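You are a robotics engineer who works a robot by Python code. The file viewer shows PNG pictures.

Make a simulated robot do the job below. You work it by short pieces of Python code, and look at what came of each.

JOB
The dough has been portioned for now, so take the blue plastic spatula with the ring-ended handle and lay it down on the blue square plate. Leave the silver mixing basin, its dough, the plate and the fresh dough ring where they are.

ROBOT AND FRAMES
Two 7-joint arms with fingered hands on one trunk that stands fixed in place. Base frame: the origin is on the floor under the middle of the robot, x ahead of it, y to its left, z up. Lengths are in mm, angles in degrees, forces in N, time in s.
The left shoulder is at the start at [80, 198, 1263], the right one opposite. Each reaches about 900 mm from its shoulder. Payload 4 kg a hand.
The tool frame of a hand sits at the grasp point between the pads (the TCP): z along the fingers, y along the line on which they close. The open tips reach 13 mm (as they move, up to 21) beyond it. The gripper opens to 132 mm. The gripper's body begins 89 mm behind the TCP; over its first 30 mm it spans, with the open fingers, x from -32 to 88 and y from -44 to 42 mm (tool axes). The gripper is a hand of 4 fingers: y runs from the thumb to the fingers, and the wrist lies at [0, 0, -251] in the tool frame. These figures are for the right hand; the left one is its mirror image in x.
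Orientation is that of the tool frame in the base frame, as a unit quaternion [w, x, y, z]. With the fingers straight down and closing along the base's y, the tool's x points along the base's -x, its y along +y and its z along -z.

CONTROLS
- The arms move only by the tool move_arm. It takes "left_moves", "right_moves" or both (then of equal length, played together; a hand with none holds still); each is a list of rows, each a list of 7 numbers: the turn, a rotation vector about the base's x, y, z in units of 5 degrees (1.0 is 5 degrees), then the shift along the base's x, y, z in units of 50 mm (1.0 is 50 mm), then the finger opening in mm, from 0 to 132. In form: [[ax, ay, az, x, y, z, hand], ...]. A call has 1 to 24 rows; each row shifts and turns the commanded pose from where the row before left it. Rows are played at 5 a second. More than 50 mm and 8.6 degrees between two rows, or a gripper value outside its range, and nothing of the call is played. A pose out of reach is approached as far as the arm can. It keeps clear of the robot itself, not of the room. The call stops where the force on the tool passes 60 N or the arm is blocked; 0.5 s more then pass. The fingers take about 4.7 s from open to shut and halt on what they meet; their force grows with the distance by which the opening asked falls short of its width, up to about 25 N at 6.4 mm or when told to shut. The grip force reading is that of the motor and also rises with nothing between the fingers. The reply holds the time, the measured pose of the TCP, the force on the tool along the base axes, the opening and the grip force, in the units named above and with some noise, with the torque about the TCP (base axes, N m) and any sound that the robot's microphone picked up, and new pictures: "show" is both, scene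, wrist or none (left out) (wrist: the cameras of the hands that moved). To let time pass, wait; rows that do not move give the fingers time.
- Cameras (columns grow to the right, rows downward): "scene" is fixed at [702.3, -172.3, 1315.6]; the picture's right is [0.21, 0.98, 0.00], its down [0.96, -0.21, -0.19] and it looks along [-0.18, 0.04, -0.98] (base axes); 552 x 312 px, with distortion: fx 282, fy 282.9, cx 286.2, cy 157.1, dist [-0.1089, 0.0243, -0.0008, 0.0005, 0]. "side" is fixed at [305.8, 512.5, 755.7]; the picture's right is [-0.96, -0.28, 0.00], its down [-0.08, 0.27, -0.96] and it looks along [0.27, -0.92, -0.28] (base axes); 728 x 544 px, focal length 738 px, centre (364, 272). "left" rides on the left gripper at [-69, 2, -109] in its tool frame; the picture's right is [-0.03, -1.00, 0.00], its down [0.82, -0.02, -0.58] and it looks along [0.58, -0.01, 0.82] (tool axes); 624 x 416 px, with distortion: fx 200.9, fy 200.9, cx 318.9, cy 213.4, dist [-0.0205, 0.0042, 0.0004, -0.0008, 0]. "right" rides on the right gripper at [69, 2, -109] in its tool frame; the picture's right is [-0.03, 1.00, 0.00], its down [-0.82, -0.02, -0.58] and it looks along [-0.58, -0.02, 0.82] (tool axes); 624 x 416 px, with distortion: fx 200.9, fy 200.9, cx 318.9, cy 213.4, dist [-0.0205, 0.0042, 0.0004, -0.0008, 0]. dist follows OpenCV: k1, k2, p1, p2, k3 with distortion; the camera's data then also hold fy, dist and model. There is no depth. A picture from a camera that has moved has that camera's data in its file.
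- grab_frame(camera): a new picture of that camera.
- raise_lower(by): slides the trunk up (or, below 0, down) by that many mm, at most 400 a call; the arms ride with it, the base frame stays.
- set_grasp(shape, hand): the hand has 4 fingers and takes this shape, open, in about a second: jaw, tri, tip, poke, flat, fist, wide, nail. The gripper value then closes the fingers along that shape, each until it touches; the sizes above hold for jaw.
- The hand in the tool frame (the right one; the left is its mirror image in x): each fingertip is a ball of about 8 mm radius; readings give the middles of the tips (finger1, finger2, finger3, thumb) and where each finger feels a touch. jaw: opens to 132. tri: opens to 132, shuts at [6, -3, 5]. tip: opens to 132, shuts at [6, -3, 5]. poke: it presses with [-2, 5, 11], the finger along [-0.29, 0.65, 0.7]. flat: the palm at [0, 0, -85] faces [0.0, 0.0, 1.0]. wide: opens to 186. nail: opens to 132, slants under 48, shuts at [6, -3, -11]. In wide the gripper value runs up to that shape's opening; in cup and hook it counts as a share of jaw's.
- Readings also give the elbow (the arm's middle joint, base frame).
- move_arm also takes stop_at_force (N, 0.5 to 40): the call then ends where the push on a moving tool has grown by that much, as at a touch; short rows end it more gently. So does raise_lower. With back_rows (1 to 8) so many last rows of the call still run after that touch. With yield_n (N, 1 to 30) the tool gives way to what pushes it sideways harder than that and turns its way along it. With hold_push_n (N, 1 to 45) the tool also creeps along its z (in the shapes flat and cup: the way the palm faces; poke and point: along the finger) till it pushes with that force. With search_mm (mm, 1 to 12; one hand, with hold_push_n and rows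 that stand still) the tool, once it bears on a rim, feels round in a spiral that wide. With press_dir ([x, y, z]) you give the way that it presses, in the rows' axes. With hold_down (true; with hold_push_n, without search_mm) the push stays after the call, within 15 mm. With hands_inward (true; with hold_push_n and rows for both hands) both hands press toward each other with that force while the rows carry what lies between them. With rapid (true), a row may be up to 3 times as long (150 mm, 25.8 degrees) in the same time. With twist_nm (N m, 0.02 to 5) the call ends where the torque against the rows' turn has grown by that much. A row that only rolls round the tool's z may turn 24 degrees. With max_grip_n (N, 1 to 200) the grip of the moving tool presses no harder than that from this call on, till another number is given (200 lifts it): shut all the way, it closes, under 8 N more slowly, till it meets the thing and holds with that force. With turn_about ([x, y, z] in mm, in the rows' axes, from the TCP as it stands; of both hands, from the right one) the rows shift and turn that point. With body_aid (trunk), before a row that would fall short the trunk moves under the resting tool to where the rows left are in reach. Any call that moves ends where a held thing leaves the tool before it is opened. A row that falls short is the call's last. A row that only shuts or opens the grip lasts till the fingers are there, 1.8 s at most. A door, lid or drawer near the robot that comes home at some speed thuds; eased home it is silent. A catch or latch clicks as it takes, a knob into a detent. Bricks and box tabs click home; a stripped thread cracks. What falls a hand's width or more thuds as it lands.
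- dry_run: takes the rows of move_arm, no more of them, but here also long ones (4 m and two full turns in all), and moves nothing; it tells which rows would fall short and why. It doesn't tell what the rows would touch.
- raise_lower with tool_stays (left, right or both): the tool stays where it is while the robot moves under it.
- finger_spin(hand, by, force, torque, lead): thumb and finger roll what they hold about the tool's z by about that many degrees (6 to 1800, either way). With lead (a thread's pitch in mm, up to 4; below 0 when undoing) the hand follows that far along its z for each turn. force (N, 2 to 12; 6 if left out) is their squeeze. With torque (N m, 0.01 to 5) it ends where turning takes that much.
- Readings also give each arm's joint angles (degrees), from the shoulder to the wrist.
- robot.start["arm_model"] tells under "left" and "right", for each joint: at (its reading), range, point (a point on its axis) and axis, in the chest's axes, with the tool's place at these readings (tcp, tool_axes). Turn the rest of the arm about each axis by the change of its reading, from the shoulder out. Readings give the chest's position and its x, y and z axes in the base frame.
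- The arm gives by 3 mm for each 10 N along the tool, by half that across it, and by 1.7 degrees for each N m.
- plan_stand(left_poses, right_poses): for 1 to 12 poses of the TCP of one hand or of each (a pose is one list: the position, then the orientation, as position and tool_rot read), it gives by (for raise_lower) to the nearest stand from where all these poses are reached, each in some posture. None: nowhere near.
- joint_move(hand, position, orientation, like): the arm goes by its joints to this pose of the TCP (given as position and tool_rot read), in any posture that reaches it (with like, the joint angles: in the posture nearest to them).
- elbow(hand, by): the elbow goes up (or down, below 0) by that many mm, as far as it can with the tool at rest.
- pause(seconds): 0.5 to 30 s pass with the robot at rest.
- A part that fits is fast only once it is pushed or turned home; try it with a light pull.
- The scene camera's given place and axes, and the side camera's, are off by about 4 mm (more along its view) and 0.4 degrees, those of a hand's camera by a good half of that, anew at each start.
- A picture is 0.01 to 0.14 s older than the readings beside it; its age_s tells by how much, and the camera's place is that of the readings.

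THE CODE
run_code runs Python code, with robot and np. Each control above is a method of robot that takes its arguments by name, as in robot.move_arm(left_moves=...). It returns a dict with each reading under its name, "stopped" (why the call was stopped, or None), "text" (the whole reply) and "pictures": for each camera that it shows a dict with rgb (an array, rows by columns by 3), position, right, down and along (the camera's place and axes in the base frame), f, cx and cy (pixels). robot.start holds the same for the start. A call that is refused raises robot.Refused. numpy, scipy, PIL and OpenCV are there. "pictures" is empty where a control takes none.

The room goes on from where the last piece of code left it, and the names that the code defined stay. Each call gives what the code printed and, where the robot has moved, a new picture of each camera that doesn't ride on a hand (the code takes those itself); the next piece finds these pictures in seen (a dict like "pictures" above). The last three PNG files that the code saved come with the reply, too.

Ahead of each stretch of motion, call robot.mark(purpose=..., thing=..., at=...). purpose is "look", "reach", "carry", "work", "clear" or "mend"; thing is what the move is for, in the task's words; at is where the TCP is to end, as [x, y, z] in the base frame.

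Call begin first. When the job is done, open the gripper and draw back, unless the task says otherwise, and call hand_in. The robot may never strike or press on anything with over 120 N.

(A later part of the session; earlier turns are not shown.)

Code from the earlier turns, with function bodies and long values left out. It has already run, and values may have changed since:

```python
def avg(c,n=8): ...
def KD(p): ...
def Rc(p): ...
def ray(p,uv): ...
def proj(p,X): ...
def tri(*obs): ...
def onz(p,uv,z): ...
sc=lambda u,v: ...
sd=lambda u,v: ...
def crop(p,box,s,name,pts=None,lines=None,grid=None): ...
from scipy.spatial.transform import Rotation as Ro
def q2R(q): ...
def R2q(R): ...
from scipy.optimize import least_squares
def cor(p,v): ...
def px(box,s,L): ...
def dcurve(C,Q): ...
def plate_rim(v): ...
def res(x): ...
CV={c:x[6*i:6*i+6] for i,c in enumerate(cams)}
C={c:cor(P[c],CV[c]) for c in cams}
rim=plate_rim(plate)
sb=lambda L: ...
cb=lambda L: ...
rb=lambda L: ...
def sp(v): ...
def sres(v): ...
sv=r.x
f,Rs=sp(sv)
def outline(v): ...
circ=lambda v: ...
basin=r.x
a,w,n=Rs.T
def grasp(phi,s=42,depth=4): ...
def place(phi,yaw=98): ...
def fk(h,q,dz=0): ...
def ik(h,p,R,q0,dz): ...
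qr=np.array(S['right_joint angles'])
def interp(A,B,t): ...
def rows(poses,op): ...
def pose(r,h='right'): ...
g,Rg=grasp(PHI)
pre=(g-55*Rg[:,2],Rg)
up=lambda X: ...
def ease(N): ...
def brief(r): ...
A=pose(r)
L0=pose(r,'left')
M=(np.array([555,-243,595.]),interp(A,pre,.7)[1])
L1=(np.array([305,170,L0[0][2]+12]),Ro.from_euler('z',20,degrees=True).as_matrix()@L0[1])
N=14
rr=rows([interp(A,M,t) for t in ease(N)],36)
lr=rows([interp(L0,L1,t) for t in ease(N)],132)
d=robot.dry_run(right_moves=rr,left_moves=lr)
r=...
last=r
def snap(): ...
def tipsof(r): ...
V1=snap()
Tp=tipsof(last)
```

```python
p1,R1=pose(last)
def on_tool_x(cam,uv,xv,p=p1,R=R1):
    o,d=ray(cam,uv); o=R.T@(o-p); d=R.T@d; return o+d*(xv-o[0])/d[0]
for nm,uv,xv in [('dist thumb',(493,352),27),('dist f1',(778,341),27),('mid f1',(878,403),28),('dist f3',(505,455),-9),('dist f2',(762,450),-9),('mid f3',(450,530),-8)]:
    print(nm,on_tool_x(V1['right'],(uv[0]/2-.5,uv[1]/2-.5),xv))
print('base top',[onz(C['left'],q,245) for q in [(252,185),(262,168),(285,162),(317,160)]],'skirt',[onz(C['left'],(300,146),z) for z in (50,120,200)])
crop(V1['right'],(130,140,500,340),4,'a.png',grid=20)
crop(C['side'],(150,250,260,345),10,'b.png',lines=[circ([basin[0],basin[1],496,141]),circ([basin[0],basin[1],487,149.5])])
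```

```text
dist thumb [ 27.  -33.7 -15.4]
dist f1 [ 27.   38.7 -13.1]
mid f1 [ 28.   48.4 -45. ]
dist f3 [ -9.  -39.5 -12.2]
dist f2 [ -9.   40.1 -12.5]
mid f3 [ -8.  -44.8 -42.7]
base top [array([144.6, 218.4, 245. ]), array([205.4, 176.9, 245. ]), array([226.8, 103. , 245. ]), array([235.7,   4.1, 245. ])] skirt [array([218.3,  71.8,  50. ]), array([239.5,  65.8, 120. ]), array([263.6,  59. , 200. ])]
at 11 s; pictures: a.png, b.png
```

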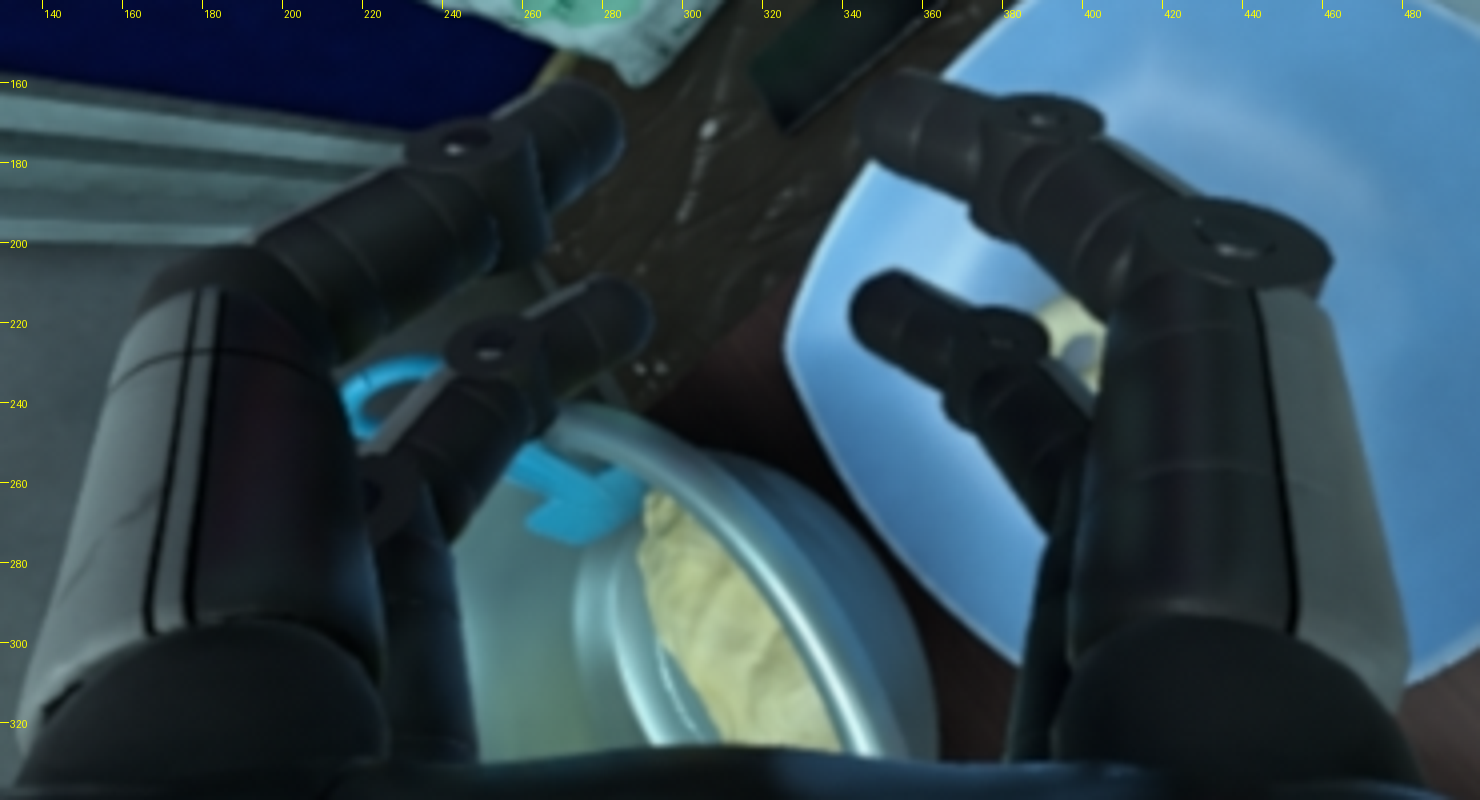

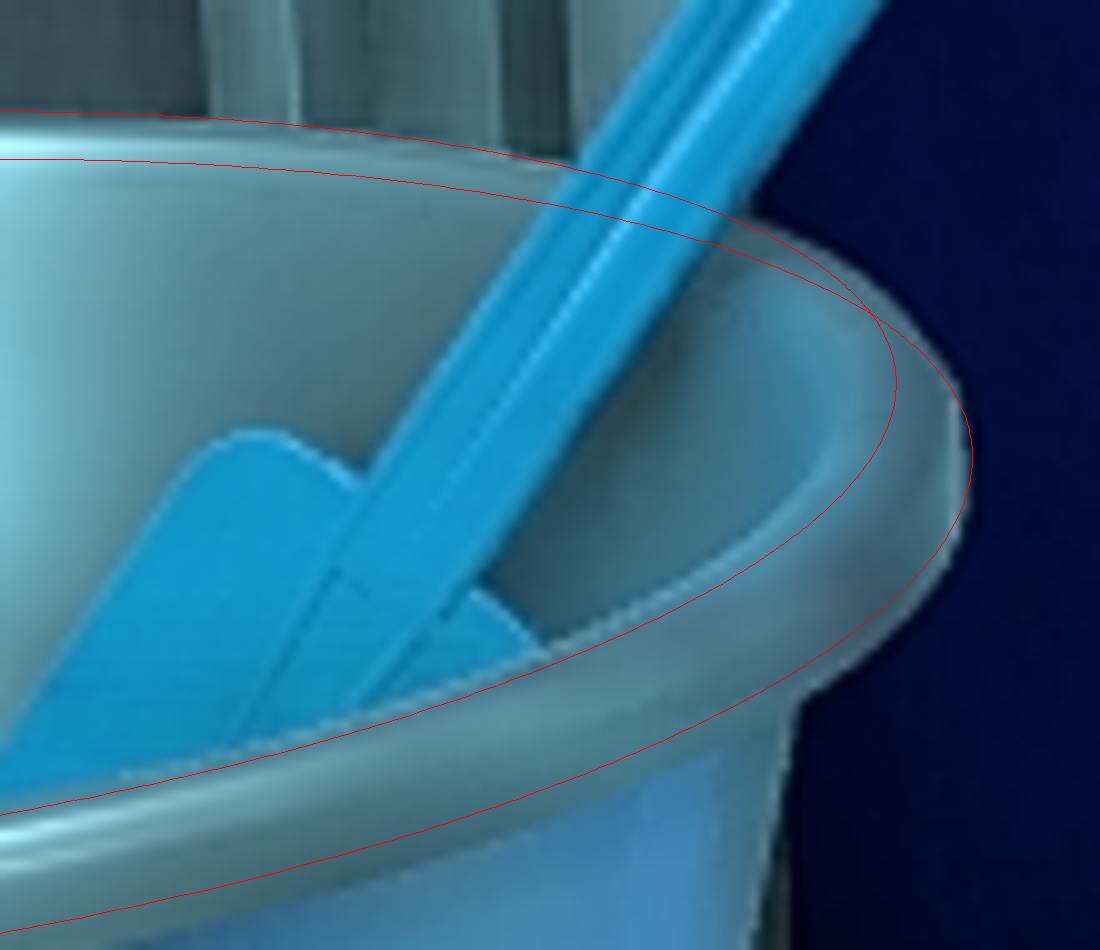

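```python
def grasp(phi,s=41,rho=0,off=0):
    p=np.radians(phi); Q=Ro.from_rotvec(a*np.radians(rho)).as_matrix()
    z=Q@(np.cos(p)*a+np.sin(p)*n); y=Q@-w; xx=np.cross(y,z)
    return sv[:3]+s*a-5*z+off*n, np.c_[xx,y,z]
def hand_pts(op):
    d=(op-35.4)/2; pts=[]
    for sx in (18,-18):
        for sy in (1,-1):
            K=np.array([[sx,sy*(25.8+d),5,8.5],[sx,sy*(38+d*.9),-13,10.5],[sx,sy*(47+d*.5),-44,12],[sx,sy*33,-90,14]])
            for i in range(3): pts+=list(np.linspace(K[i],K[i+1],8))
    for yy in (-44,0,44):
        for zz in (-89,-120,-150): pts.append([-32,yy,zz,2])
    for yy in (-20,20):
        for zz in (-105,-150): pts.append([-62,yy,zz,2])
    return np.array(pts)
def rimclear(G,op):
    H=hand_pts(op); W=G[0]+H[:,:3]@G[1].T
    d=np.hypot(np.hypot(W[:,0]-basin[0],W[:,1]-basin[1])-141,W[:,2]-487)-8.5-H[:,3]
    return round(float(d.min()),1),H[d.argmin(),:3]
qn=np.array([-12,47,16,40,-26,-117,-114.])
for phi in (72,76,80):
  for rho in (0,5):
    for s in (38,41):
        G=grasp(phi,s,rho); wr=G[0]-251*G[1][:,2]
        print(phi,rho,s,[rimclear((G[0]-k*n,G[1]),33) for k in (0,20,40)],[(dz,round(np.linalg.norm(wr-[81,-198,1263+dz]))) for dz in (-400,-480,-520,-550)])
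```

```text
72 0 38 [(7.3, array([-18. ,  36.9, -13. ])), (9.1, array([-18. ,  36.9, -13. ])), (13.7, array([-18. ,  36.9, -13. ]))] [(-400, 643), (-480, 619), (-520, 611), (-550, 606)]
72 0 41 [(4.5, array([-18. ,  36.9, -13. ])), (6.9, array([-18. ,  36.9, -13. ])), (12.2, array([-18. ,  36.9, -13. ]))] [(-400, 646), (-480, 622), (-520, 613), (-550, 608)]
72 5 38 [(8.2, array([-18. ,  36.9, -13. ])), (11.2, array([-18. ,  36.9, -13. ])), (16.3, array([-18. ,  36.9, -13. ]))] [(-400, 654), (-480, 632), (-520, 625), (-550, 621)]
72 5 41 [(5.6, array([-18. ,  36.9, -13. ])), (9.2, array([-18. ,  36.9, -13. ])), (14.9, array([-18. ,  36.9, -13. ]))] [(-400, 657), (-480, 635), (-520, 627), (-550, 623)]
76 0 38 [(5.9, array([-18. ,  36.9, -13. ])), (7.8, array([-18. ,  36.9, -13. ])), (12.7, array([-18. ,  36.9, -13. ]))] [(-400, 658), (-480, 633), (-520, 624), (-550, 619)]
76 0 41 [(3.1, array([-18. ,  36.9, -13. ])), (5.7, array([-18. ,  36.9, -13. ])), (11.2, array([-18. ,  36.9, -13. ]))] [(-400, 661), (-480, 636), (-520, 627), (-550, 621)]
76 5 38 [(6.8, array([-18. ,  36.9, -13. ])), (9.9, array([-18. ,  36.9, -13. ])), (15.2, array([-18. ,  36.9, -13. ]))] [(-400, 670), (-480, 647), (-520, 638), (-550, 634)]
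76 5 41 [(4.1, array([-18. ,  36.9, -13. ])), (8.0, array([-18. ,  36.9, -13. ])), (13.9, array([-18. ,  36.9, -13. ]))] [(-400, 672), (-480, 649), (-520, 641), (-550, 636)]
80 0 38 [(4.4, array([-18. ,  39.6, -21.9])), (6.5, array([-18. ,  36.9, -13. ])), (11.7, array([-18. ,  36.9, -13. ]))] [(-400, 674), (-480, 648), (-520, 638), (-550, 632)]
80 0 41 [(1.7, array([-18. ,  38.3, -17.4])), (4.5, array([-18. ,  36.9, -13. ])), (10.3, array([-18. ,  46.4, -44. ]))] [(-400, 676), (-480, 650), (-520, 640), (-550, 635)]
80 5 38 [(5.4, array([-18. ,  36.9, -13. ])), (8.6, array([-18. ,  36.9, -13. ])), (14.2, array([-18. ,  36.9, -13. ]))] [(-400, 685), (-480, 661), (-520, 652), (-550, 647)]
80 5 41 [(2.7, array([-18. ,  36.9, -13. ])), (6.8, array([-18. ,  36.9, -13. ])), (13.0, array([-18. ,  36.9, -13. ]))] [(-400, 687), (-480, 663), (-520, 654), (-550, 649)]
at 11 s; pictures: none, as the robot has not moved
```

```python
PHI=78
G=grasp(PHI,39); g,Rg=G
pre=(g-42*n+[0,0,18],Rg)
A=pose(last)
hi=lambda X,d=120:(X[0]+[0,0,d],X[1])
N=9
ps=[interp(A,hi(pre),t) for t in ease(N)]
# rise late so that the wrist unbends first
ps=[(np.r_[p[:2],A[0][2]+(hi(pre)[0][2]-A[0][2])*t**1.3],R) for (p,R),t in zip(ps,ease(N))]
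rr=rows(ps,35.4)
print(robot.dry_run(right_moves=rr+rows([hi(pre),hi(G)],35.4))['text'])
q=np.array(last['right_joint angles'])
for X in ps+[hi(G)]:
    q,e=ik('right',*X,q,-398); print(X[0],q,round(e,1))
```

```text
every row is in reach
right fingertips at the last pose, as now bent (base frame): [[675.0, -297.0, 658.0], [695.0, -287.0, 630.0], [738.0, -291.0, 659.0], [718.0, -302.0, 687.0]]
[ 554.3 -241.7  595.3] [ -16.4   11.2   55.1   49.9   21.6 -164.   -66.5] 0.0
[ 562.  -242.   597.1] [ -16.6   13.8   51.9   49.9   18.5 -162.1  -69.2] 0.0
[ 576.2 -242.5  602.4] [ -16.8   18.4   47.1   48.9   12.8 -158.3  -74. ] 0.0
[ 595.7 -243.2  611.5] [ -17.1   24.3   41.9   46.2    5.4 -153.2  -80. ] 0.0
[ 618.7 -244.1  624. ] [ -17.4   31.1   36.5   41.8   -2.6 -147.3  -85.9] 0.0
[ 642.8 -244.9  638.8] [ -17.5   38.6   30.8   36.4  -10.2 -141.5  -90.9] 0.0
[ 665.8 -245.8  654. ] [ -17.6   46.5   24.8   30.6  -16.8 -136.3  -94.4] 0.0
[ 685.3 -246.5  667.6] [ -17.5   54.5   18.2   25.   -22.2 -131.9  -96.3] 0.0
[ 699.5 -247.   678. ] [ -17.5   62.2   11.2   20.4  -25.9 -128.5  -96.7] 0.0
[ 707.2 -247.3  683.8] [ -17.4   68.2    5.    17.7  -27.9 -126.5  -96.3] 0.0
[ 706.2 -288.9  660.4] [ -13.8   59.1   11.    22.8  -31.1 -121.9 -102. ] 0.0
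at 11 s; pictures: scene, side
```

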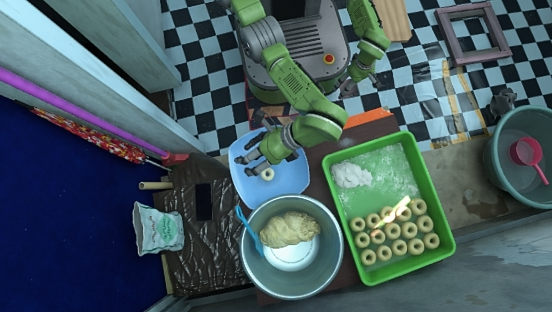

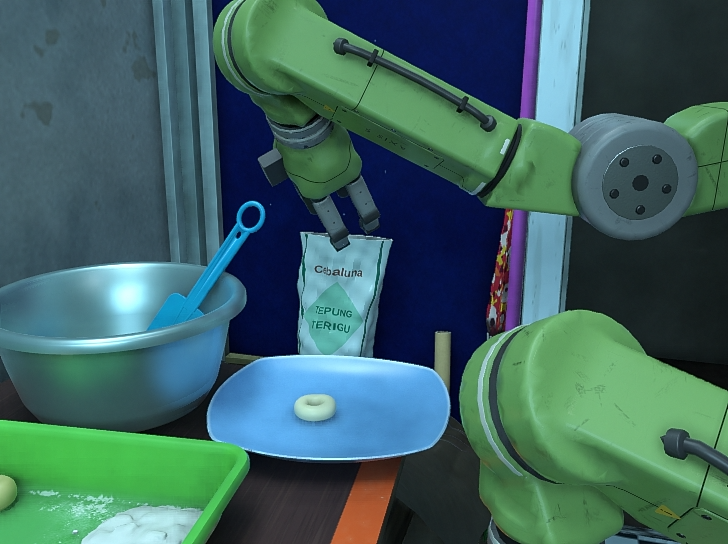

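```python
robot.mark(purpose='reach',thing='blue plastic spatula',at=[float(v) for v in g])
r=robot.move_arm(right_moves=rr); brief(r)
if r['stopped'] is None:
    r=robot.raise_lower(by=float(pre[0][2]-r['right_position'][2])); brief(r)
last=r
V2=snap(); Tp=tipsof(last)
crop(V2['scene'],(215,170,330,280),8,'a.png',pts=Tp)
crop(V2['right'],(200,90,440,330),4,'b.png',pts=Tp,lines=outline(sv),grid=20)
crop(V2['right'],(260,100,380,300),6,'c.png',grid=10)
```

```text
stopped: None
  t 13.1
  right_position [708.1, -246.9, 684.0]
  right_tool_rot [-0.244, -0.399, 0.698, -0.542]
  right_wrist_force [-0.5, -1.0, -0.1]
  right_moment [0.04, 0.01, 0.01]
  right_opening 35.4
  right_finger_force 0.2
  right_fingertips [[17.9, 25.8, 5.2], [-18.6, 26.4, 4.4], [-18.0, -25.6, 5.7], [18.2, -25.7, 5.0]]
  right_joint angles [-17.4, 66.1, 8.1, 17.4, -27.7, -127.2, -96.7]
  left_position [306.5, 170.3, 343.6]
  chest position [3.4, -1.1, 865.2]
stopped: None
  t 15.0
  right_position [706.8, -247.7, 563.6]
  right_tool_rot [-0.243, -0.399, 0.698, -0.543]
  right_wrist_force [0.1, 0.2, -0.3]
  right_moment [0.01, -0.01, 0.01]
  right_opening 35.4
  right_finger_force 0.1
  right_fingertips [[17.9, 25.8, 5.2], [-18.6, 26.4, 4.4], [-18.0, -25.6, 5.7], [18.2, -25.7, 5.0]]
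  right_joint angles [-17.4, 66.0, 8.4, 17.1, -27.7, -127.1, -96.6]
  left_position [306.3, 170.9, 222.7]
  chest position [1.8, 0.4, 746.0]
at 15 s; pictures: scene, side, a.png, b.png, c.png
```

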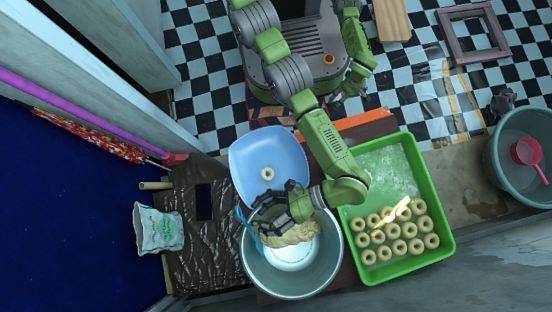

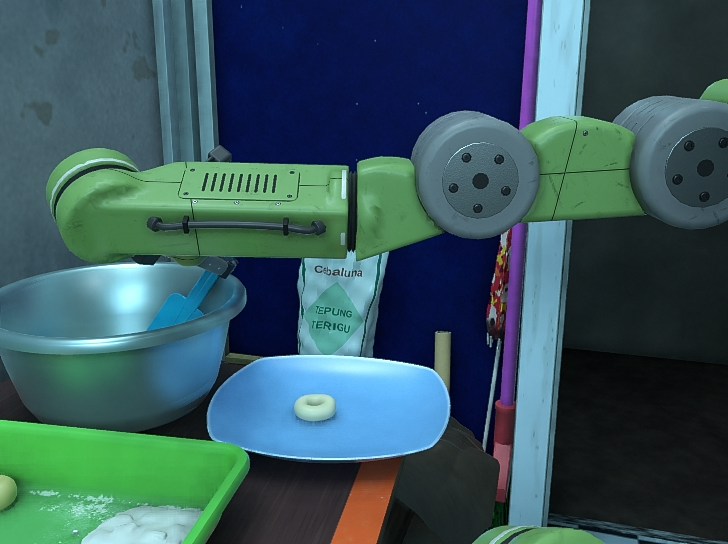

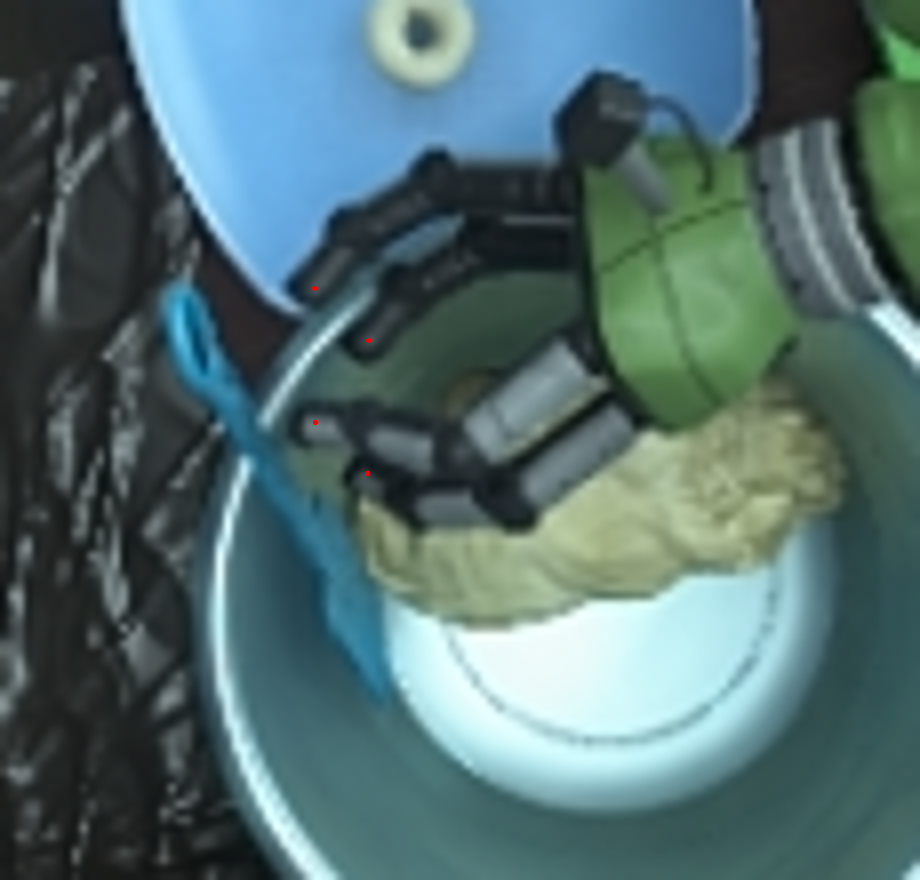

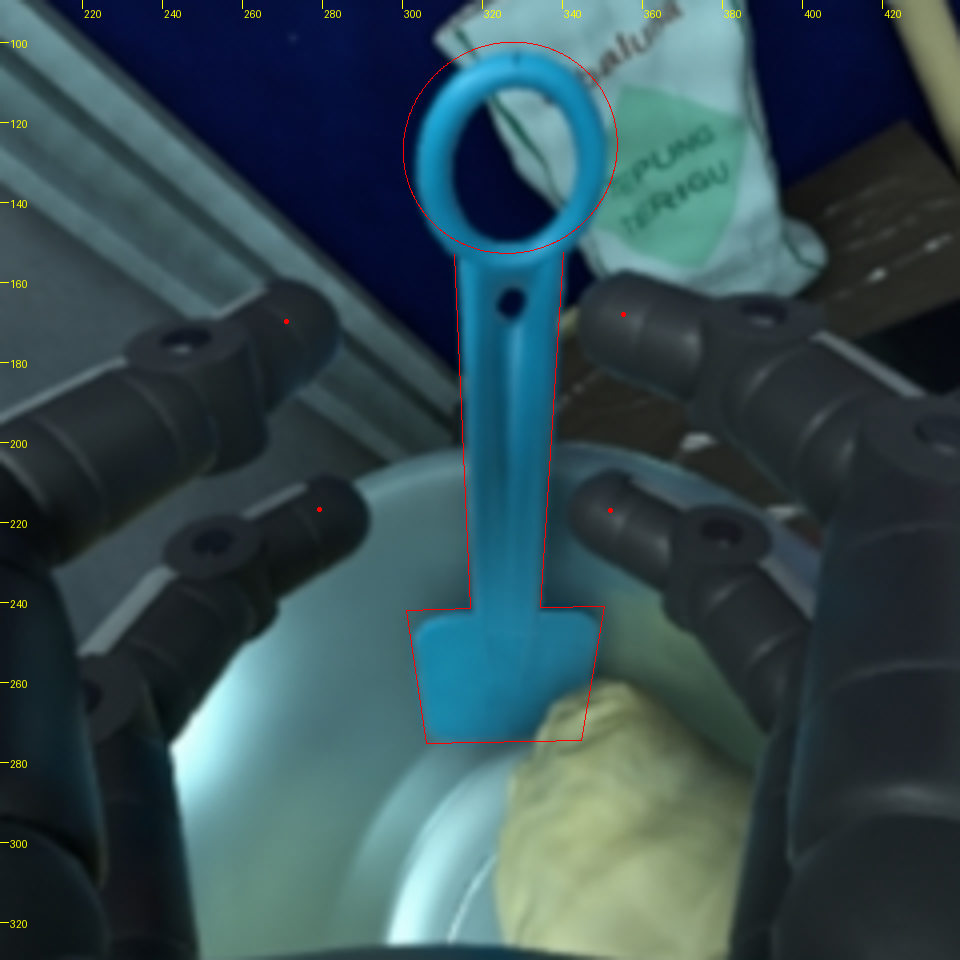

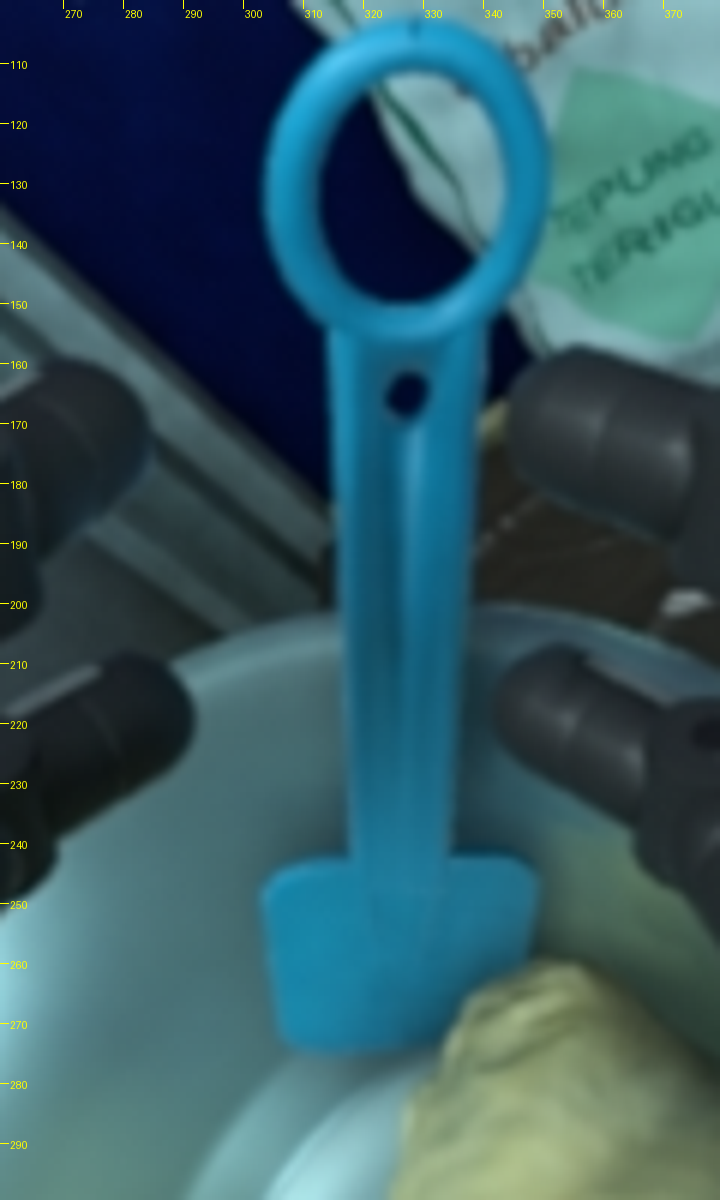

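```python
def refit(V,r,obs):
    Tp=tipsof(r)
    o=least_squares(lambda v:np.r_[(proj(cor(V,v),Tp)-obs).ravel()/.8,v/np.array([.3,.3,.3,1.5,1.5,1.5])],np.zeros(6))
    print(o.x.round(2),o.fun[:8]); return cor(V,o.x)
tip_px=np.array([(356.3,170.3),(351.8,218),(281.2,219),(271.3,172.7)])
W2=refit(V2['right'],last,tip_px)
loc=lambda X:Rs.T@(X-sv[:3])
X,e=tri((W2,(327.5,130.8)),(C['side'],(250.4,216.3)),(C['scene'],(238.6,211.6)),(V1['right'],(229.5,239))); print('ring',X,e,loc(X))
X,e=tri((W2,(327.3,165.2)),(C['side'],(238,234.5))); print('hole',X,e,loc(X))
X,e=tri((W2,(325.8,248)),(C['side'],(188.2,310.5))); print('seam',X,e,loc(X))
# handle centre line in the scene picture
im=C['scene']['rgb'].astype(float); bl=np.clip(im[...,2]-im[...,0]-45,0,None)
for v in range(216,232,2):
    u=np.arange(232,258); uc=(bl[v,u]*u).sum()/bl[v,u].sum(); o,d=ray(C['scene'],(uc,v)); o=loc(o); d=Rs.T@d
    print(v,round(uc,1),o-d*o[1]/d[1])
for uv in [(326.8,158),(326.8,180),(326.6,200),(326,235)]:
    o,d=ray(W2,uv); o=loc(o); d=Rs.T@d; print(uv,o-d*o[2]/d[2])
```

```text
[-0.1  0.  -0.1 -0.3 -1.1 -0.7] [-0.8  0.1  1.1  0.9 -1.1 -0.5  0.7 -0.6]
ring [ 684.  -296.6  571.2] [0.1, 0.8, 0.6, 0.9] [-0.6 -0.1 -0.8]
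hole [ 700.8 -294.   547.2] [0.1, 0.1] [28.8 -0.1 -0.6]
seam [ 772.4 -284.5  444.6] [1.4, 1.4] [154.3  -0.5   1.4]
216 240.6 [19.3  0.   0.5]
218 241.8 [29.4  0.   0.6]
220 243.8 [40.3  0.  -1.2]
222 245.0 [50.8  0.  -1.2]
224 246.0 [61.3  0.  -0.6]
226 247.0 [72.  0.  0.]
228 248.0 [82.9  0.   0.7]
230 249.1 [94.2  0.   1.2]
(326.8, 158) [22.3  0.3  0. ]
(326.8, 180) [44.5  0.1  0. ]
(326.6, 200) [68.9  0.1  0. ]
(326, 235) [125.7   0.5   0. ]
at 15 s; pictures: none, as the robot has not moved
```

```python
G=grasp(PHI,39,off=-0.3); g,Rg=G
A=pose(last)
def bez(Ps,t):
    Ps=[np.array(p,float) for p in Ps]
    while len(Ps)>1: Ps=[p+(q-p)*t for p,q in zip(Ps[:-1],Ps[1:])]
    return Ps[0]
ps=[(bez([A[0],g-30*n,g-16*n,g],t),interp(A,G,t)[1]) for t in ease(7)]
print([rimclear(X,31)[0] for X in ps])
robot.mark(purpose='reach',thing='blue plastic spatula',at=[float(v) for v in g])
r=robot.move_arm(right_moves=rows(ps,31),stop_at_force=6); brief(r); last=r
V3=snap(); Tp=tipsof(last); print(g,[loc(t) for t in Tp])
crop(V3['scene'],(215,180,300,265),11,'a.png',pts=Tp)
crop(V3['right'],(200,80,440,320),4,'b.png',pts=Tp,lines=outline(sv),grid=20)
```

```text
[29.4, 25.3, 18.9, 12.5, 7.8, 5.4, 4.7, 4.6]
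stopped: None
  t 17.6
  right_position [706.9, -289.1, 541.0]
  right_tool_rot [-0.239, -0.4, 0.697, -0.546]
  right_wrist_force [0.2, -0.2, -0.5]
  right_moment [0.0, -0.04, 0.02]
  right_opening 31.3
  right_finger_force 0.2
  right_fingertips [[17.7, 23.4, 4.3], [-18.5, 22.8, 4.5], [-17.6, -23.5, 5.4], [18.5, -23.5, 5.0]]
  right_joint angles [-13.8, 56.0, 16.1, 21.1, -31.5, -121.6, -102.4]
  left_position [306.4, 170.9, 222.3]
  chest position [1.9, 0.3, 746.0]
[ 706.2 -288.6  540.4] [array([ 21.5, -22.5,   3.2]), array([ 56.9, -21.9,  -4.1]), array([56.1, 24.4, -3.4]), array([20.7, 24.4,  3.8])]
at 18 s; pictures: scene, side, a.png, b.png
```

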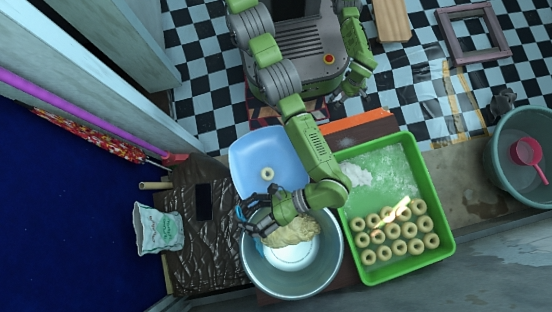

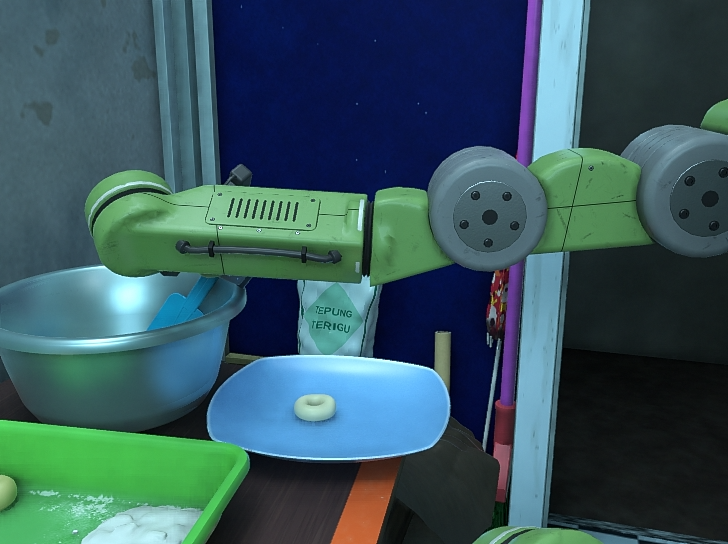

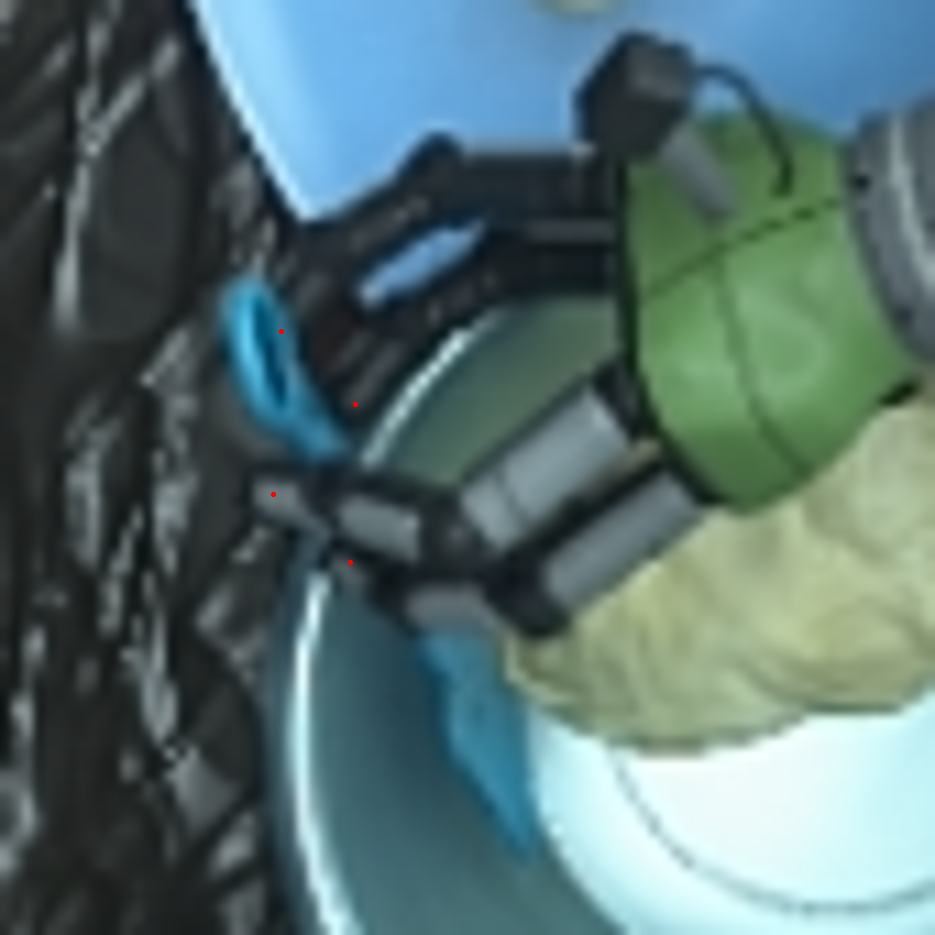

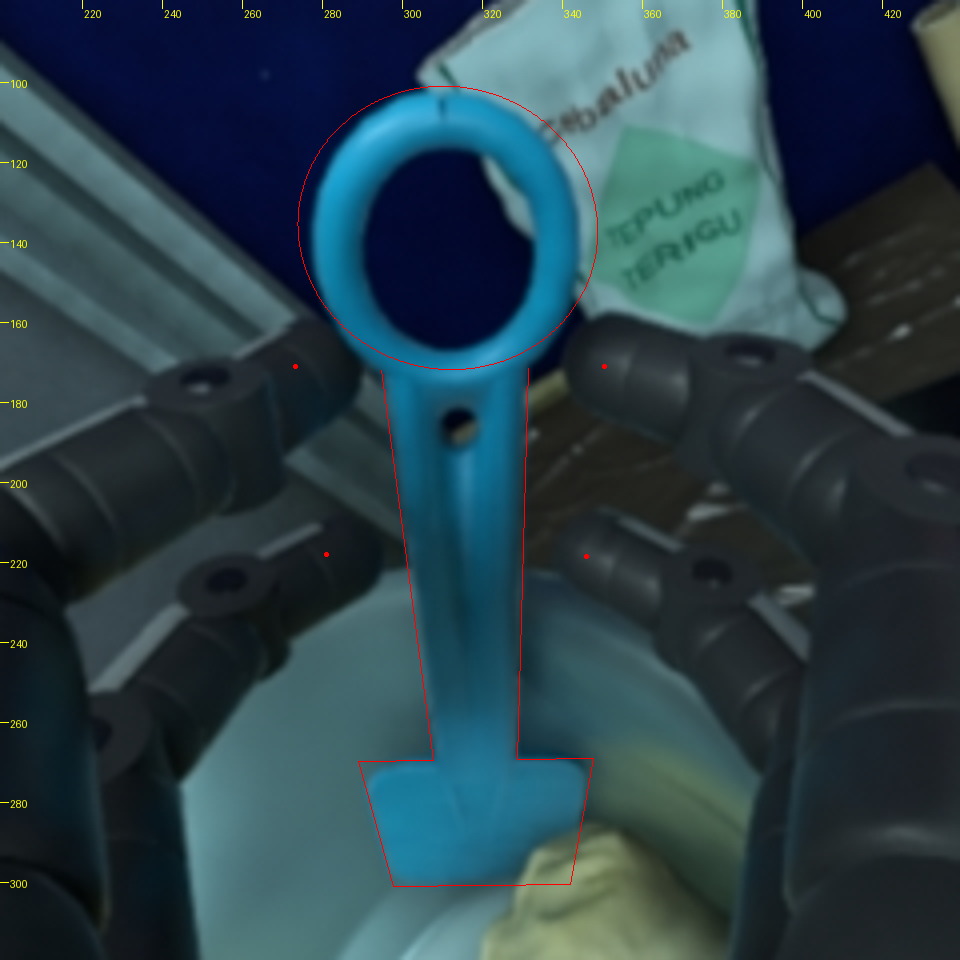

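```python
r=robot.move_arm(right_moves=[[0,0,0,0,0,0,0]],max_grip_n=10); print(r['text']); last=r
V4=snap(); Tp=tipsof(last); print([loc(t) for t in Tp])
crop(V4['scene'],(215,180,300,265),11,'a.png',pts=Tp)
crop(V4['right'],(200,80,440,320),4,'b.png',pts=Tp,lines=outline(sv),grid=20)
```

```text
t: 19.3
left_position: [306.4, 170.9, 222.2]
left_tool_rot: [0.001, -0.173, 0.985, 0.001]
left_wrist_force: [0.6, -0.2, -0.2]
left_mean force: [-0.15, 0.06, -0.11]
left_moment: [-0.01, 0.02, -0.03]
left_opening: 131.6
left_finger_force: 0.0
left_shape: jaw
left_fingertips: [[-18.2, 74.0, 4.1], [18.1, 73.8, 4.7], [18.0, -73.9, 4.3], [-18.0, -74.6, 4.7]]
left_joint angles: [-7.2, -19.4, 0.8, 126.4, 127.7, 137.4, -115.1]
left_elbow: [5.3, 208.6, 417.1]
right_position: [707.0, -288.8, 539.7]
right_tool_rot: [-0.239, -0.401, 0.697, -0.544]
right_wrist_force: [-0.6, 0.1, 0.4]
right_mean force: [0.17, 0.45, -0.03]
right_moment: [0.14, 0.03, 0.1]
right_opening: 12.1
right_finger_force: 7.0
right_shape: jaw
right_fingertips: [[18.2, 10.3, 4.1], [-17.9, 14.4, 5.6], [-17.9, -14.3, 5.3], [18.3, -10.5, 4.1]]
right_touch: [[17.8, 9.4, -3.2], [-18.0, 8.4, 4.6], [-18.6, -9.0, 4.6], [19.6, -9.3, -3.5]]
right_joint angles: [-13.8, 55.7, 16.4, 21.3, -31.5, -121.4, -102.7]
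right_elbow: [382.8, -121.2, 634.9]
right joints allow a turn about the tool's z of: [270.0, -70.0]
trunk travel left (down, up): [-155.0, 685.0]
chest position: [1.9, 0.4, 746.0]
chest axes: [[1.0, 0.0, -0.0022], [0.0, 1.0, -0.0004], [0.0022, 0.0004, 1.0]]
[array([ 22., -10.,   3.]), array([ 57.6, -14.2,  -3.2]), array([57.6, 14.5, -3.6]), array([22. , 10.8,  2.9])]
at 19 s; pictures: scene, side, a.png, b.png
```

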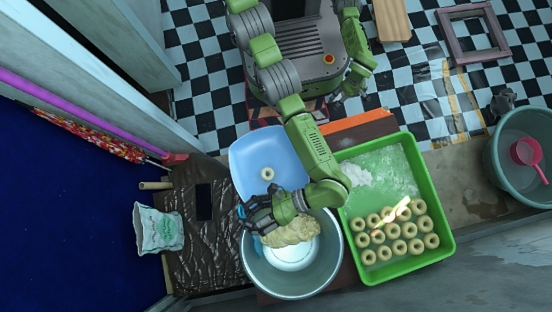

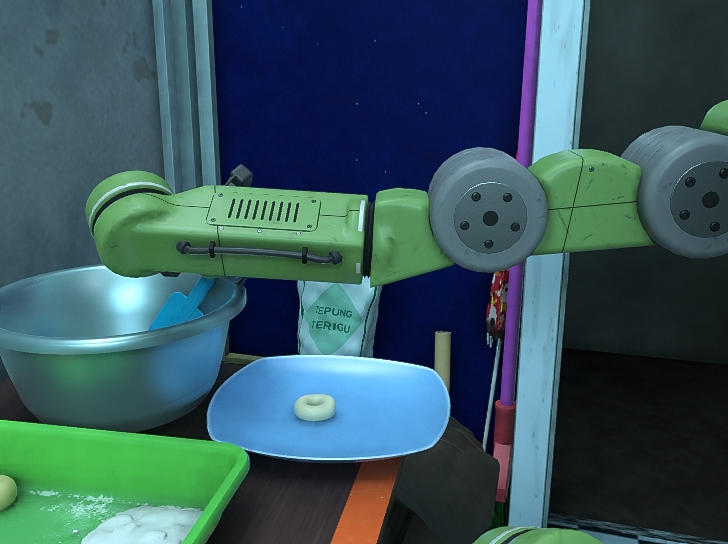

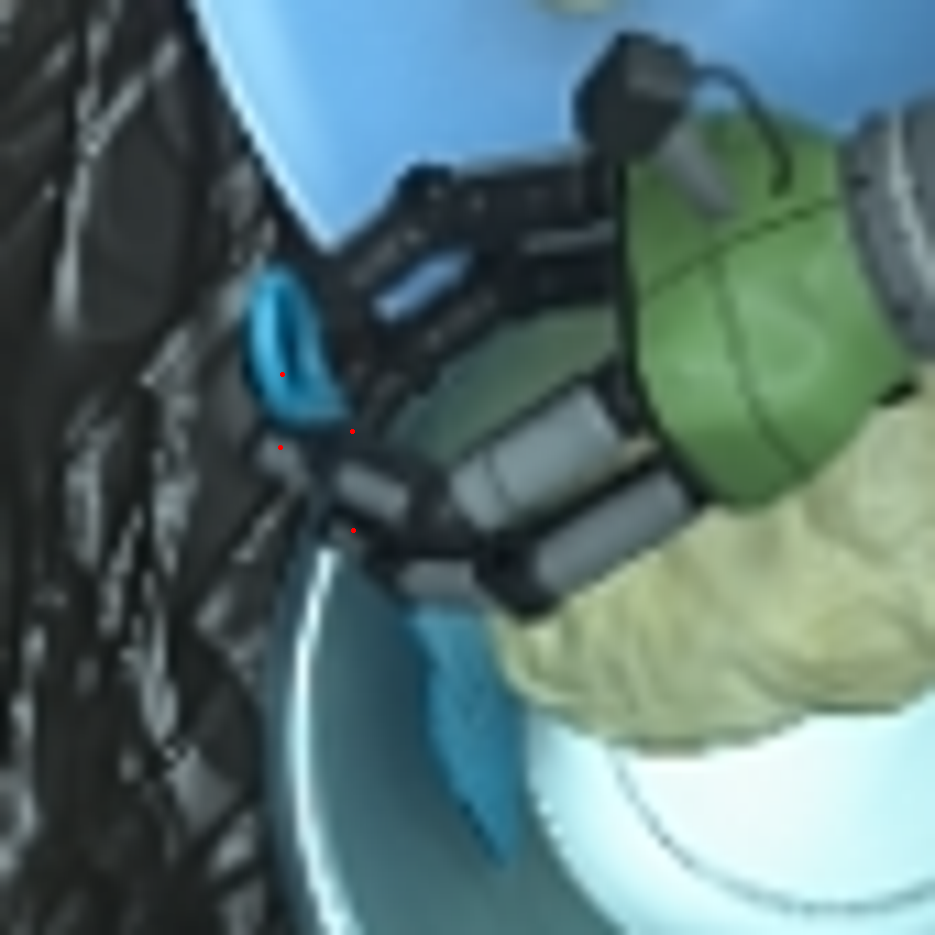

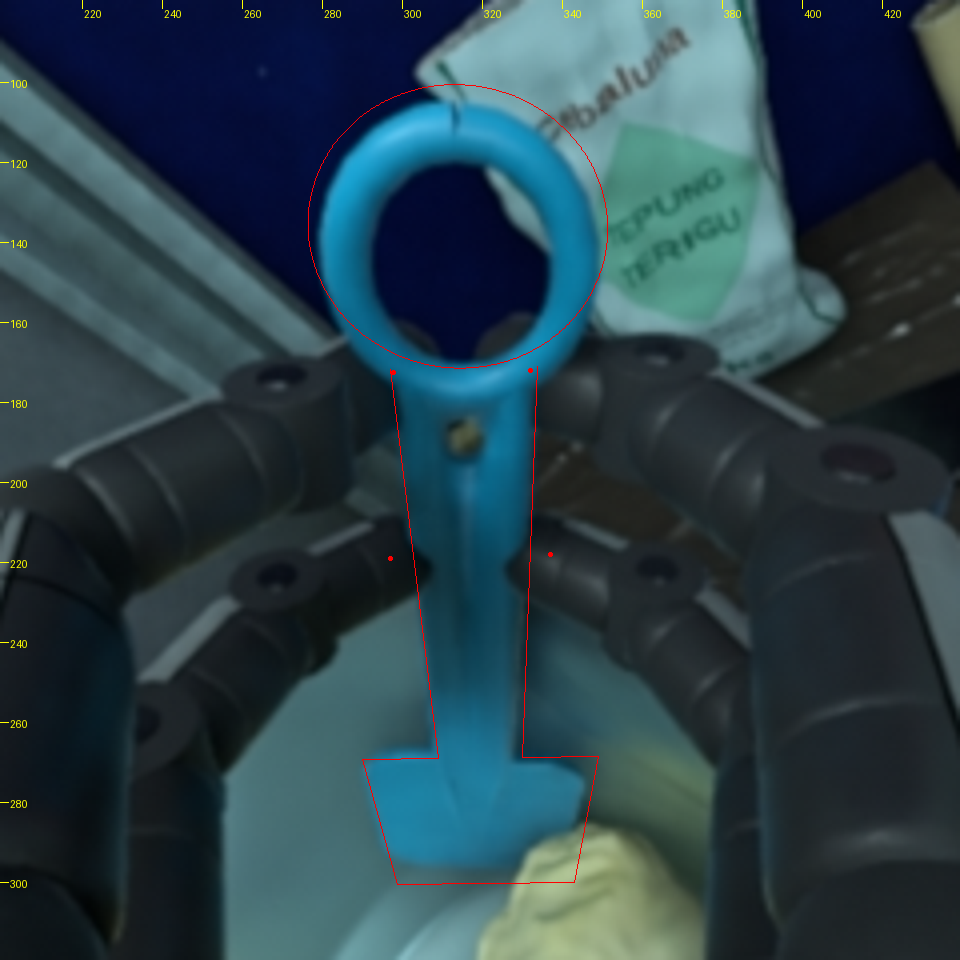

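```python
robot.mark(purpose='carry',thing='blue plastic spatula',at=[522.,-280.,392.])
r=robot.raise_lower(by=160); print(r['text']); last=r
V5=snap(); Tp=tipsof(last)
crop(V5['scene'],(200,180,310,290),8,'a.png',pts=Tp,grid=10)
crop(V5['right'],(200,80,440,320),4,'b.png',pts=Tp,grid=20)
crop(V5['side'],(80,40,320,320),4,'c.png',pts=Tp,grid=20)
```

```text
t: 21.8
left_position: [305.9, 170.3, 382.5]
left_tool_rot: [0.0, -0.173, 0.985, 0.002]
left_wrist_force: [-0.2, -0.3, -0.4]
left_moment: [0.01, -0.03, 0.0]
left_opening: 131.6
left_finger_force: 0.2
left_shape: jaw
left_fingertips: [[-18.2, 74.0, 4.1], [18.1, 73.8, 4.7], [18.0, -73.9, 4.3], [-18.0, -74.6, 4.7]]
left_joint angles: [-7.0, -19.3, 0.7, 126.3, 127.8, 137.2, -115.1]
left_elbow: [5.9, 207.1, 577.4]
right_position: [706.4, -288.2, 699.0]
right_tool_rot: [-0.24, -0.401, 0.696, -0.546]
right_wrist_force: [-0.2, -0.1, -0.1]
right_moment: [0.0, 0.03, -0.02]
right_opening: 11.7
right_finger_force: 7.5
right_shape: jaw
right_fingertips: [[18.0, 8.1, 4.6], [-17.9, 14.4, 5.6], [-17.9, -14.3, 5.3], [18.3, -9.3, 3.5]]
right_touch: [[17.5, 10.5, -6.4], [-17.7, 8.4, 4.8], [-19.5, -7.6, 5.4], [21.7, -9.6, -8.4]]
right_joint angles: [-13.8, 56.0, 16.8, 19.7, -31.6, -121.3, -102.0]
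right_elbow: [382.5, -123.7, 797.3]
trunk travel left (down, up): [-315.0, 525.0]
chest position: [1.2, 0.5, 905.3]
chest axes: [[1.0, 0.0, -0.0025], [0.0, 1.0, -0.0003], [0.0025, 0.0003, 1.0]]
at 22 s; pictures: scene, side, a.png, b.png, c.png
```

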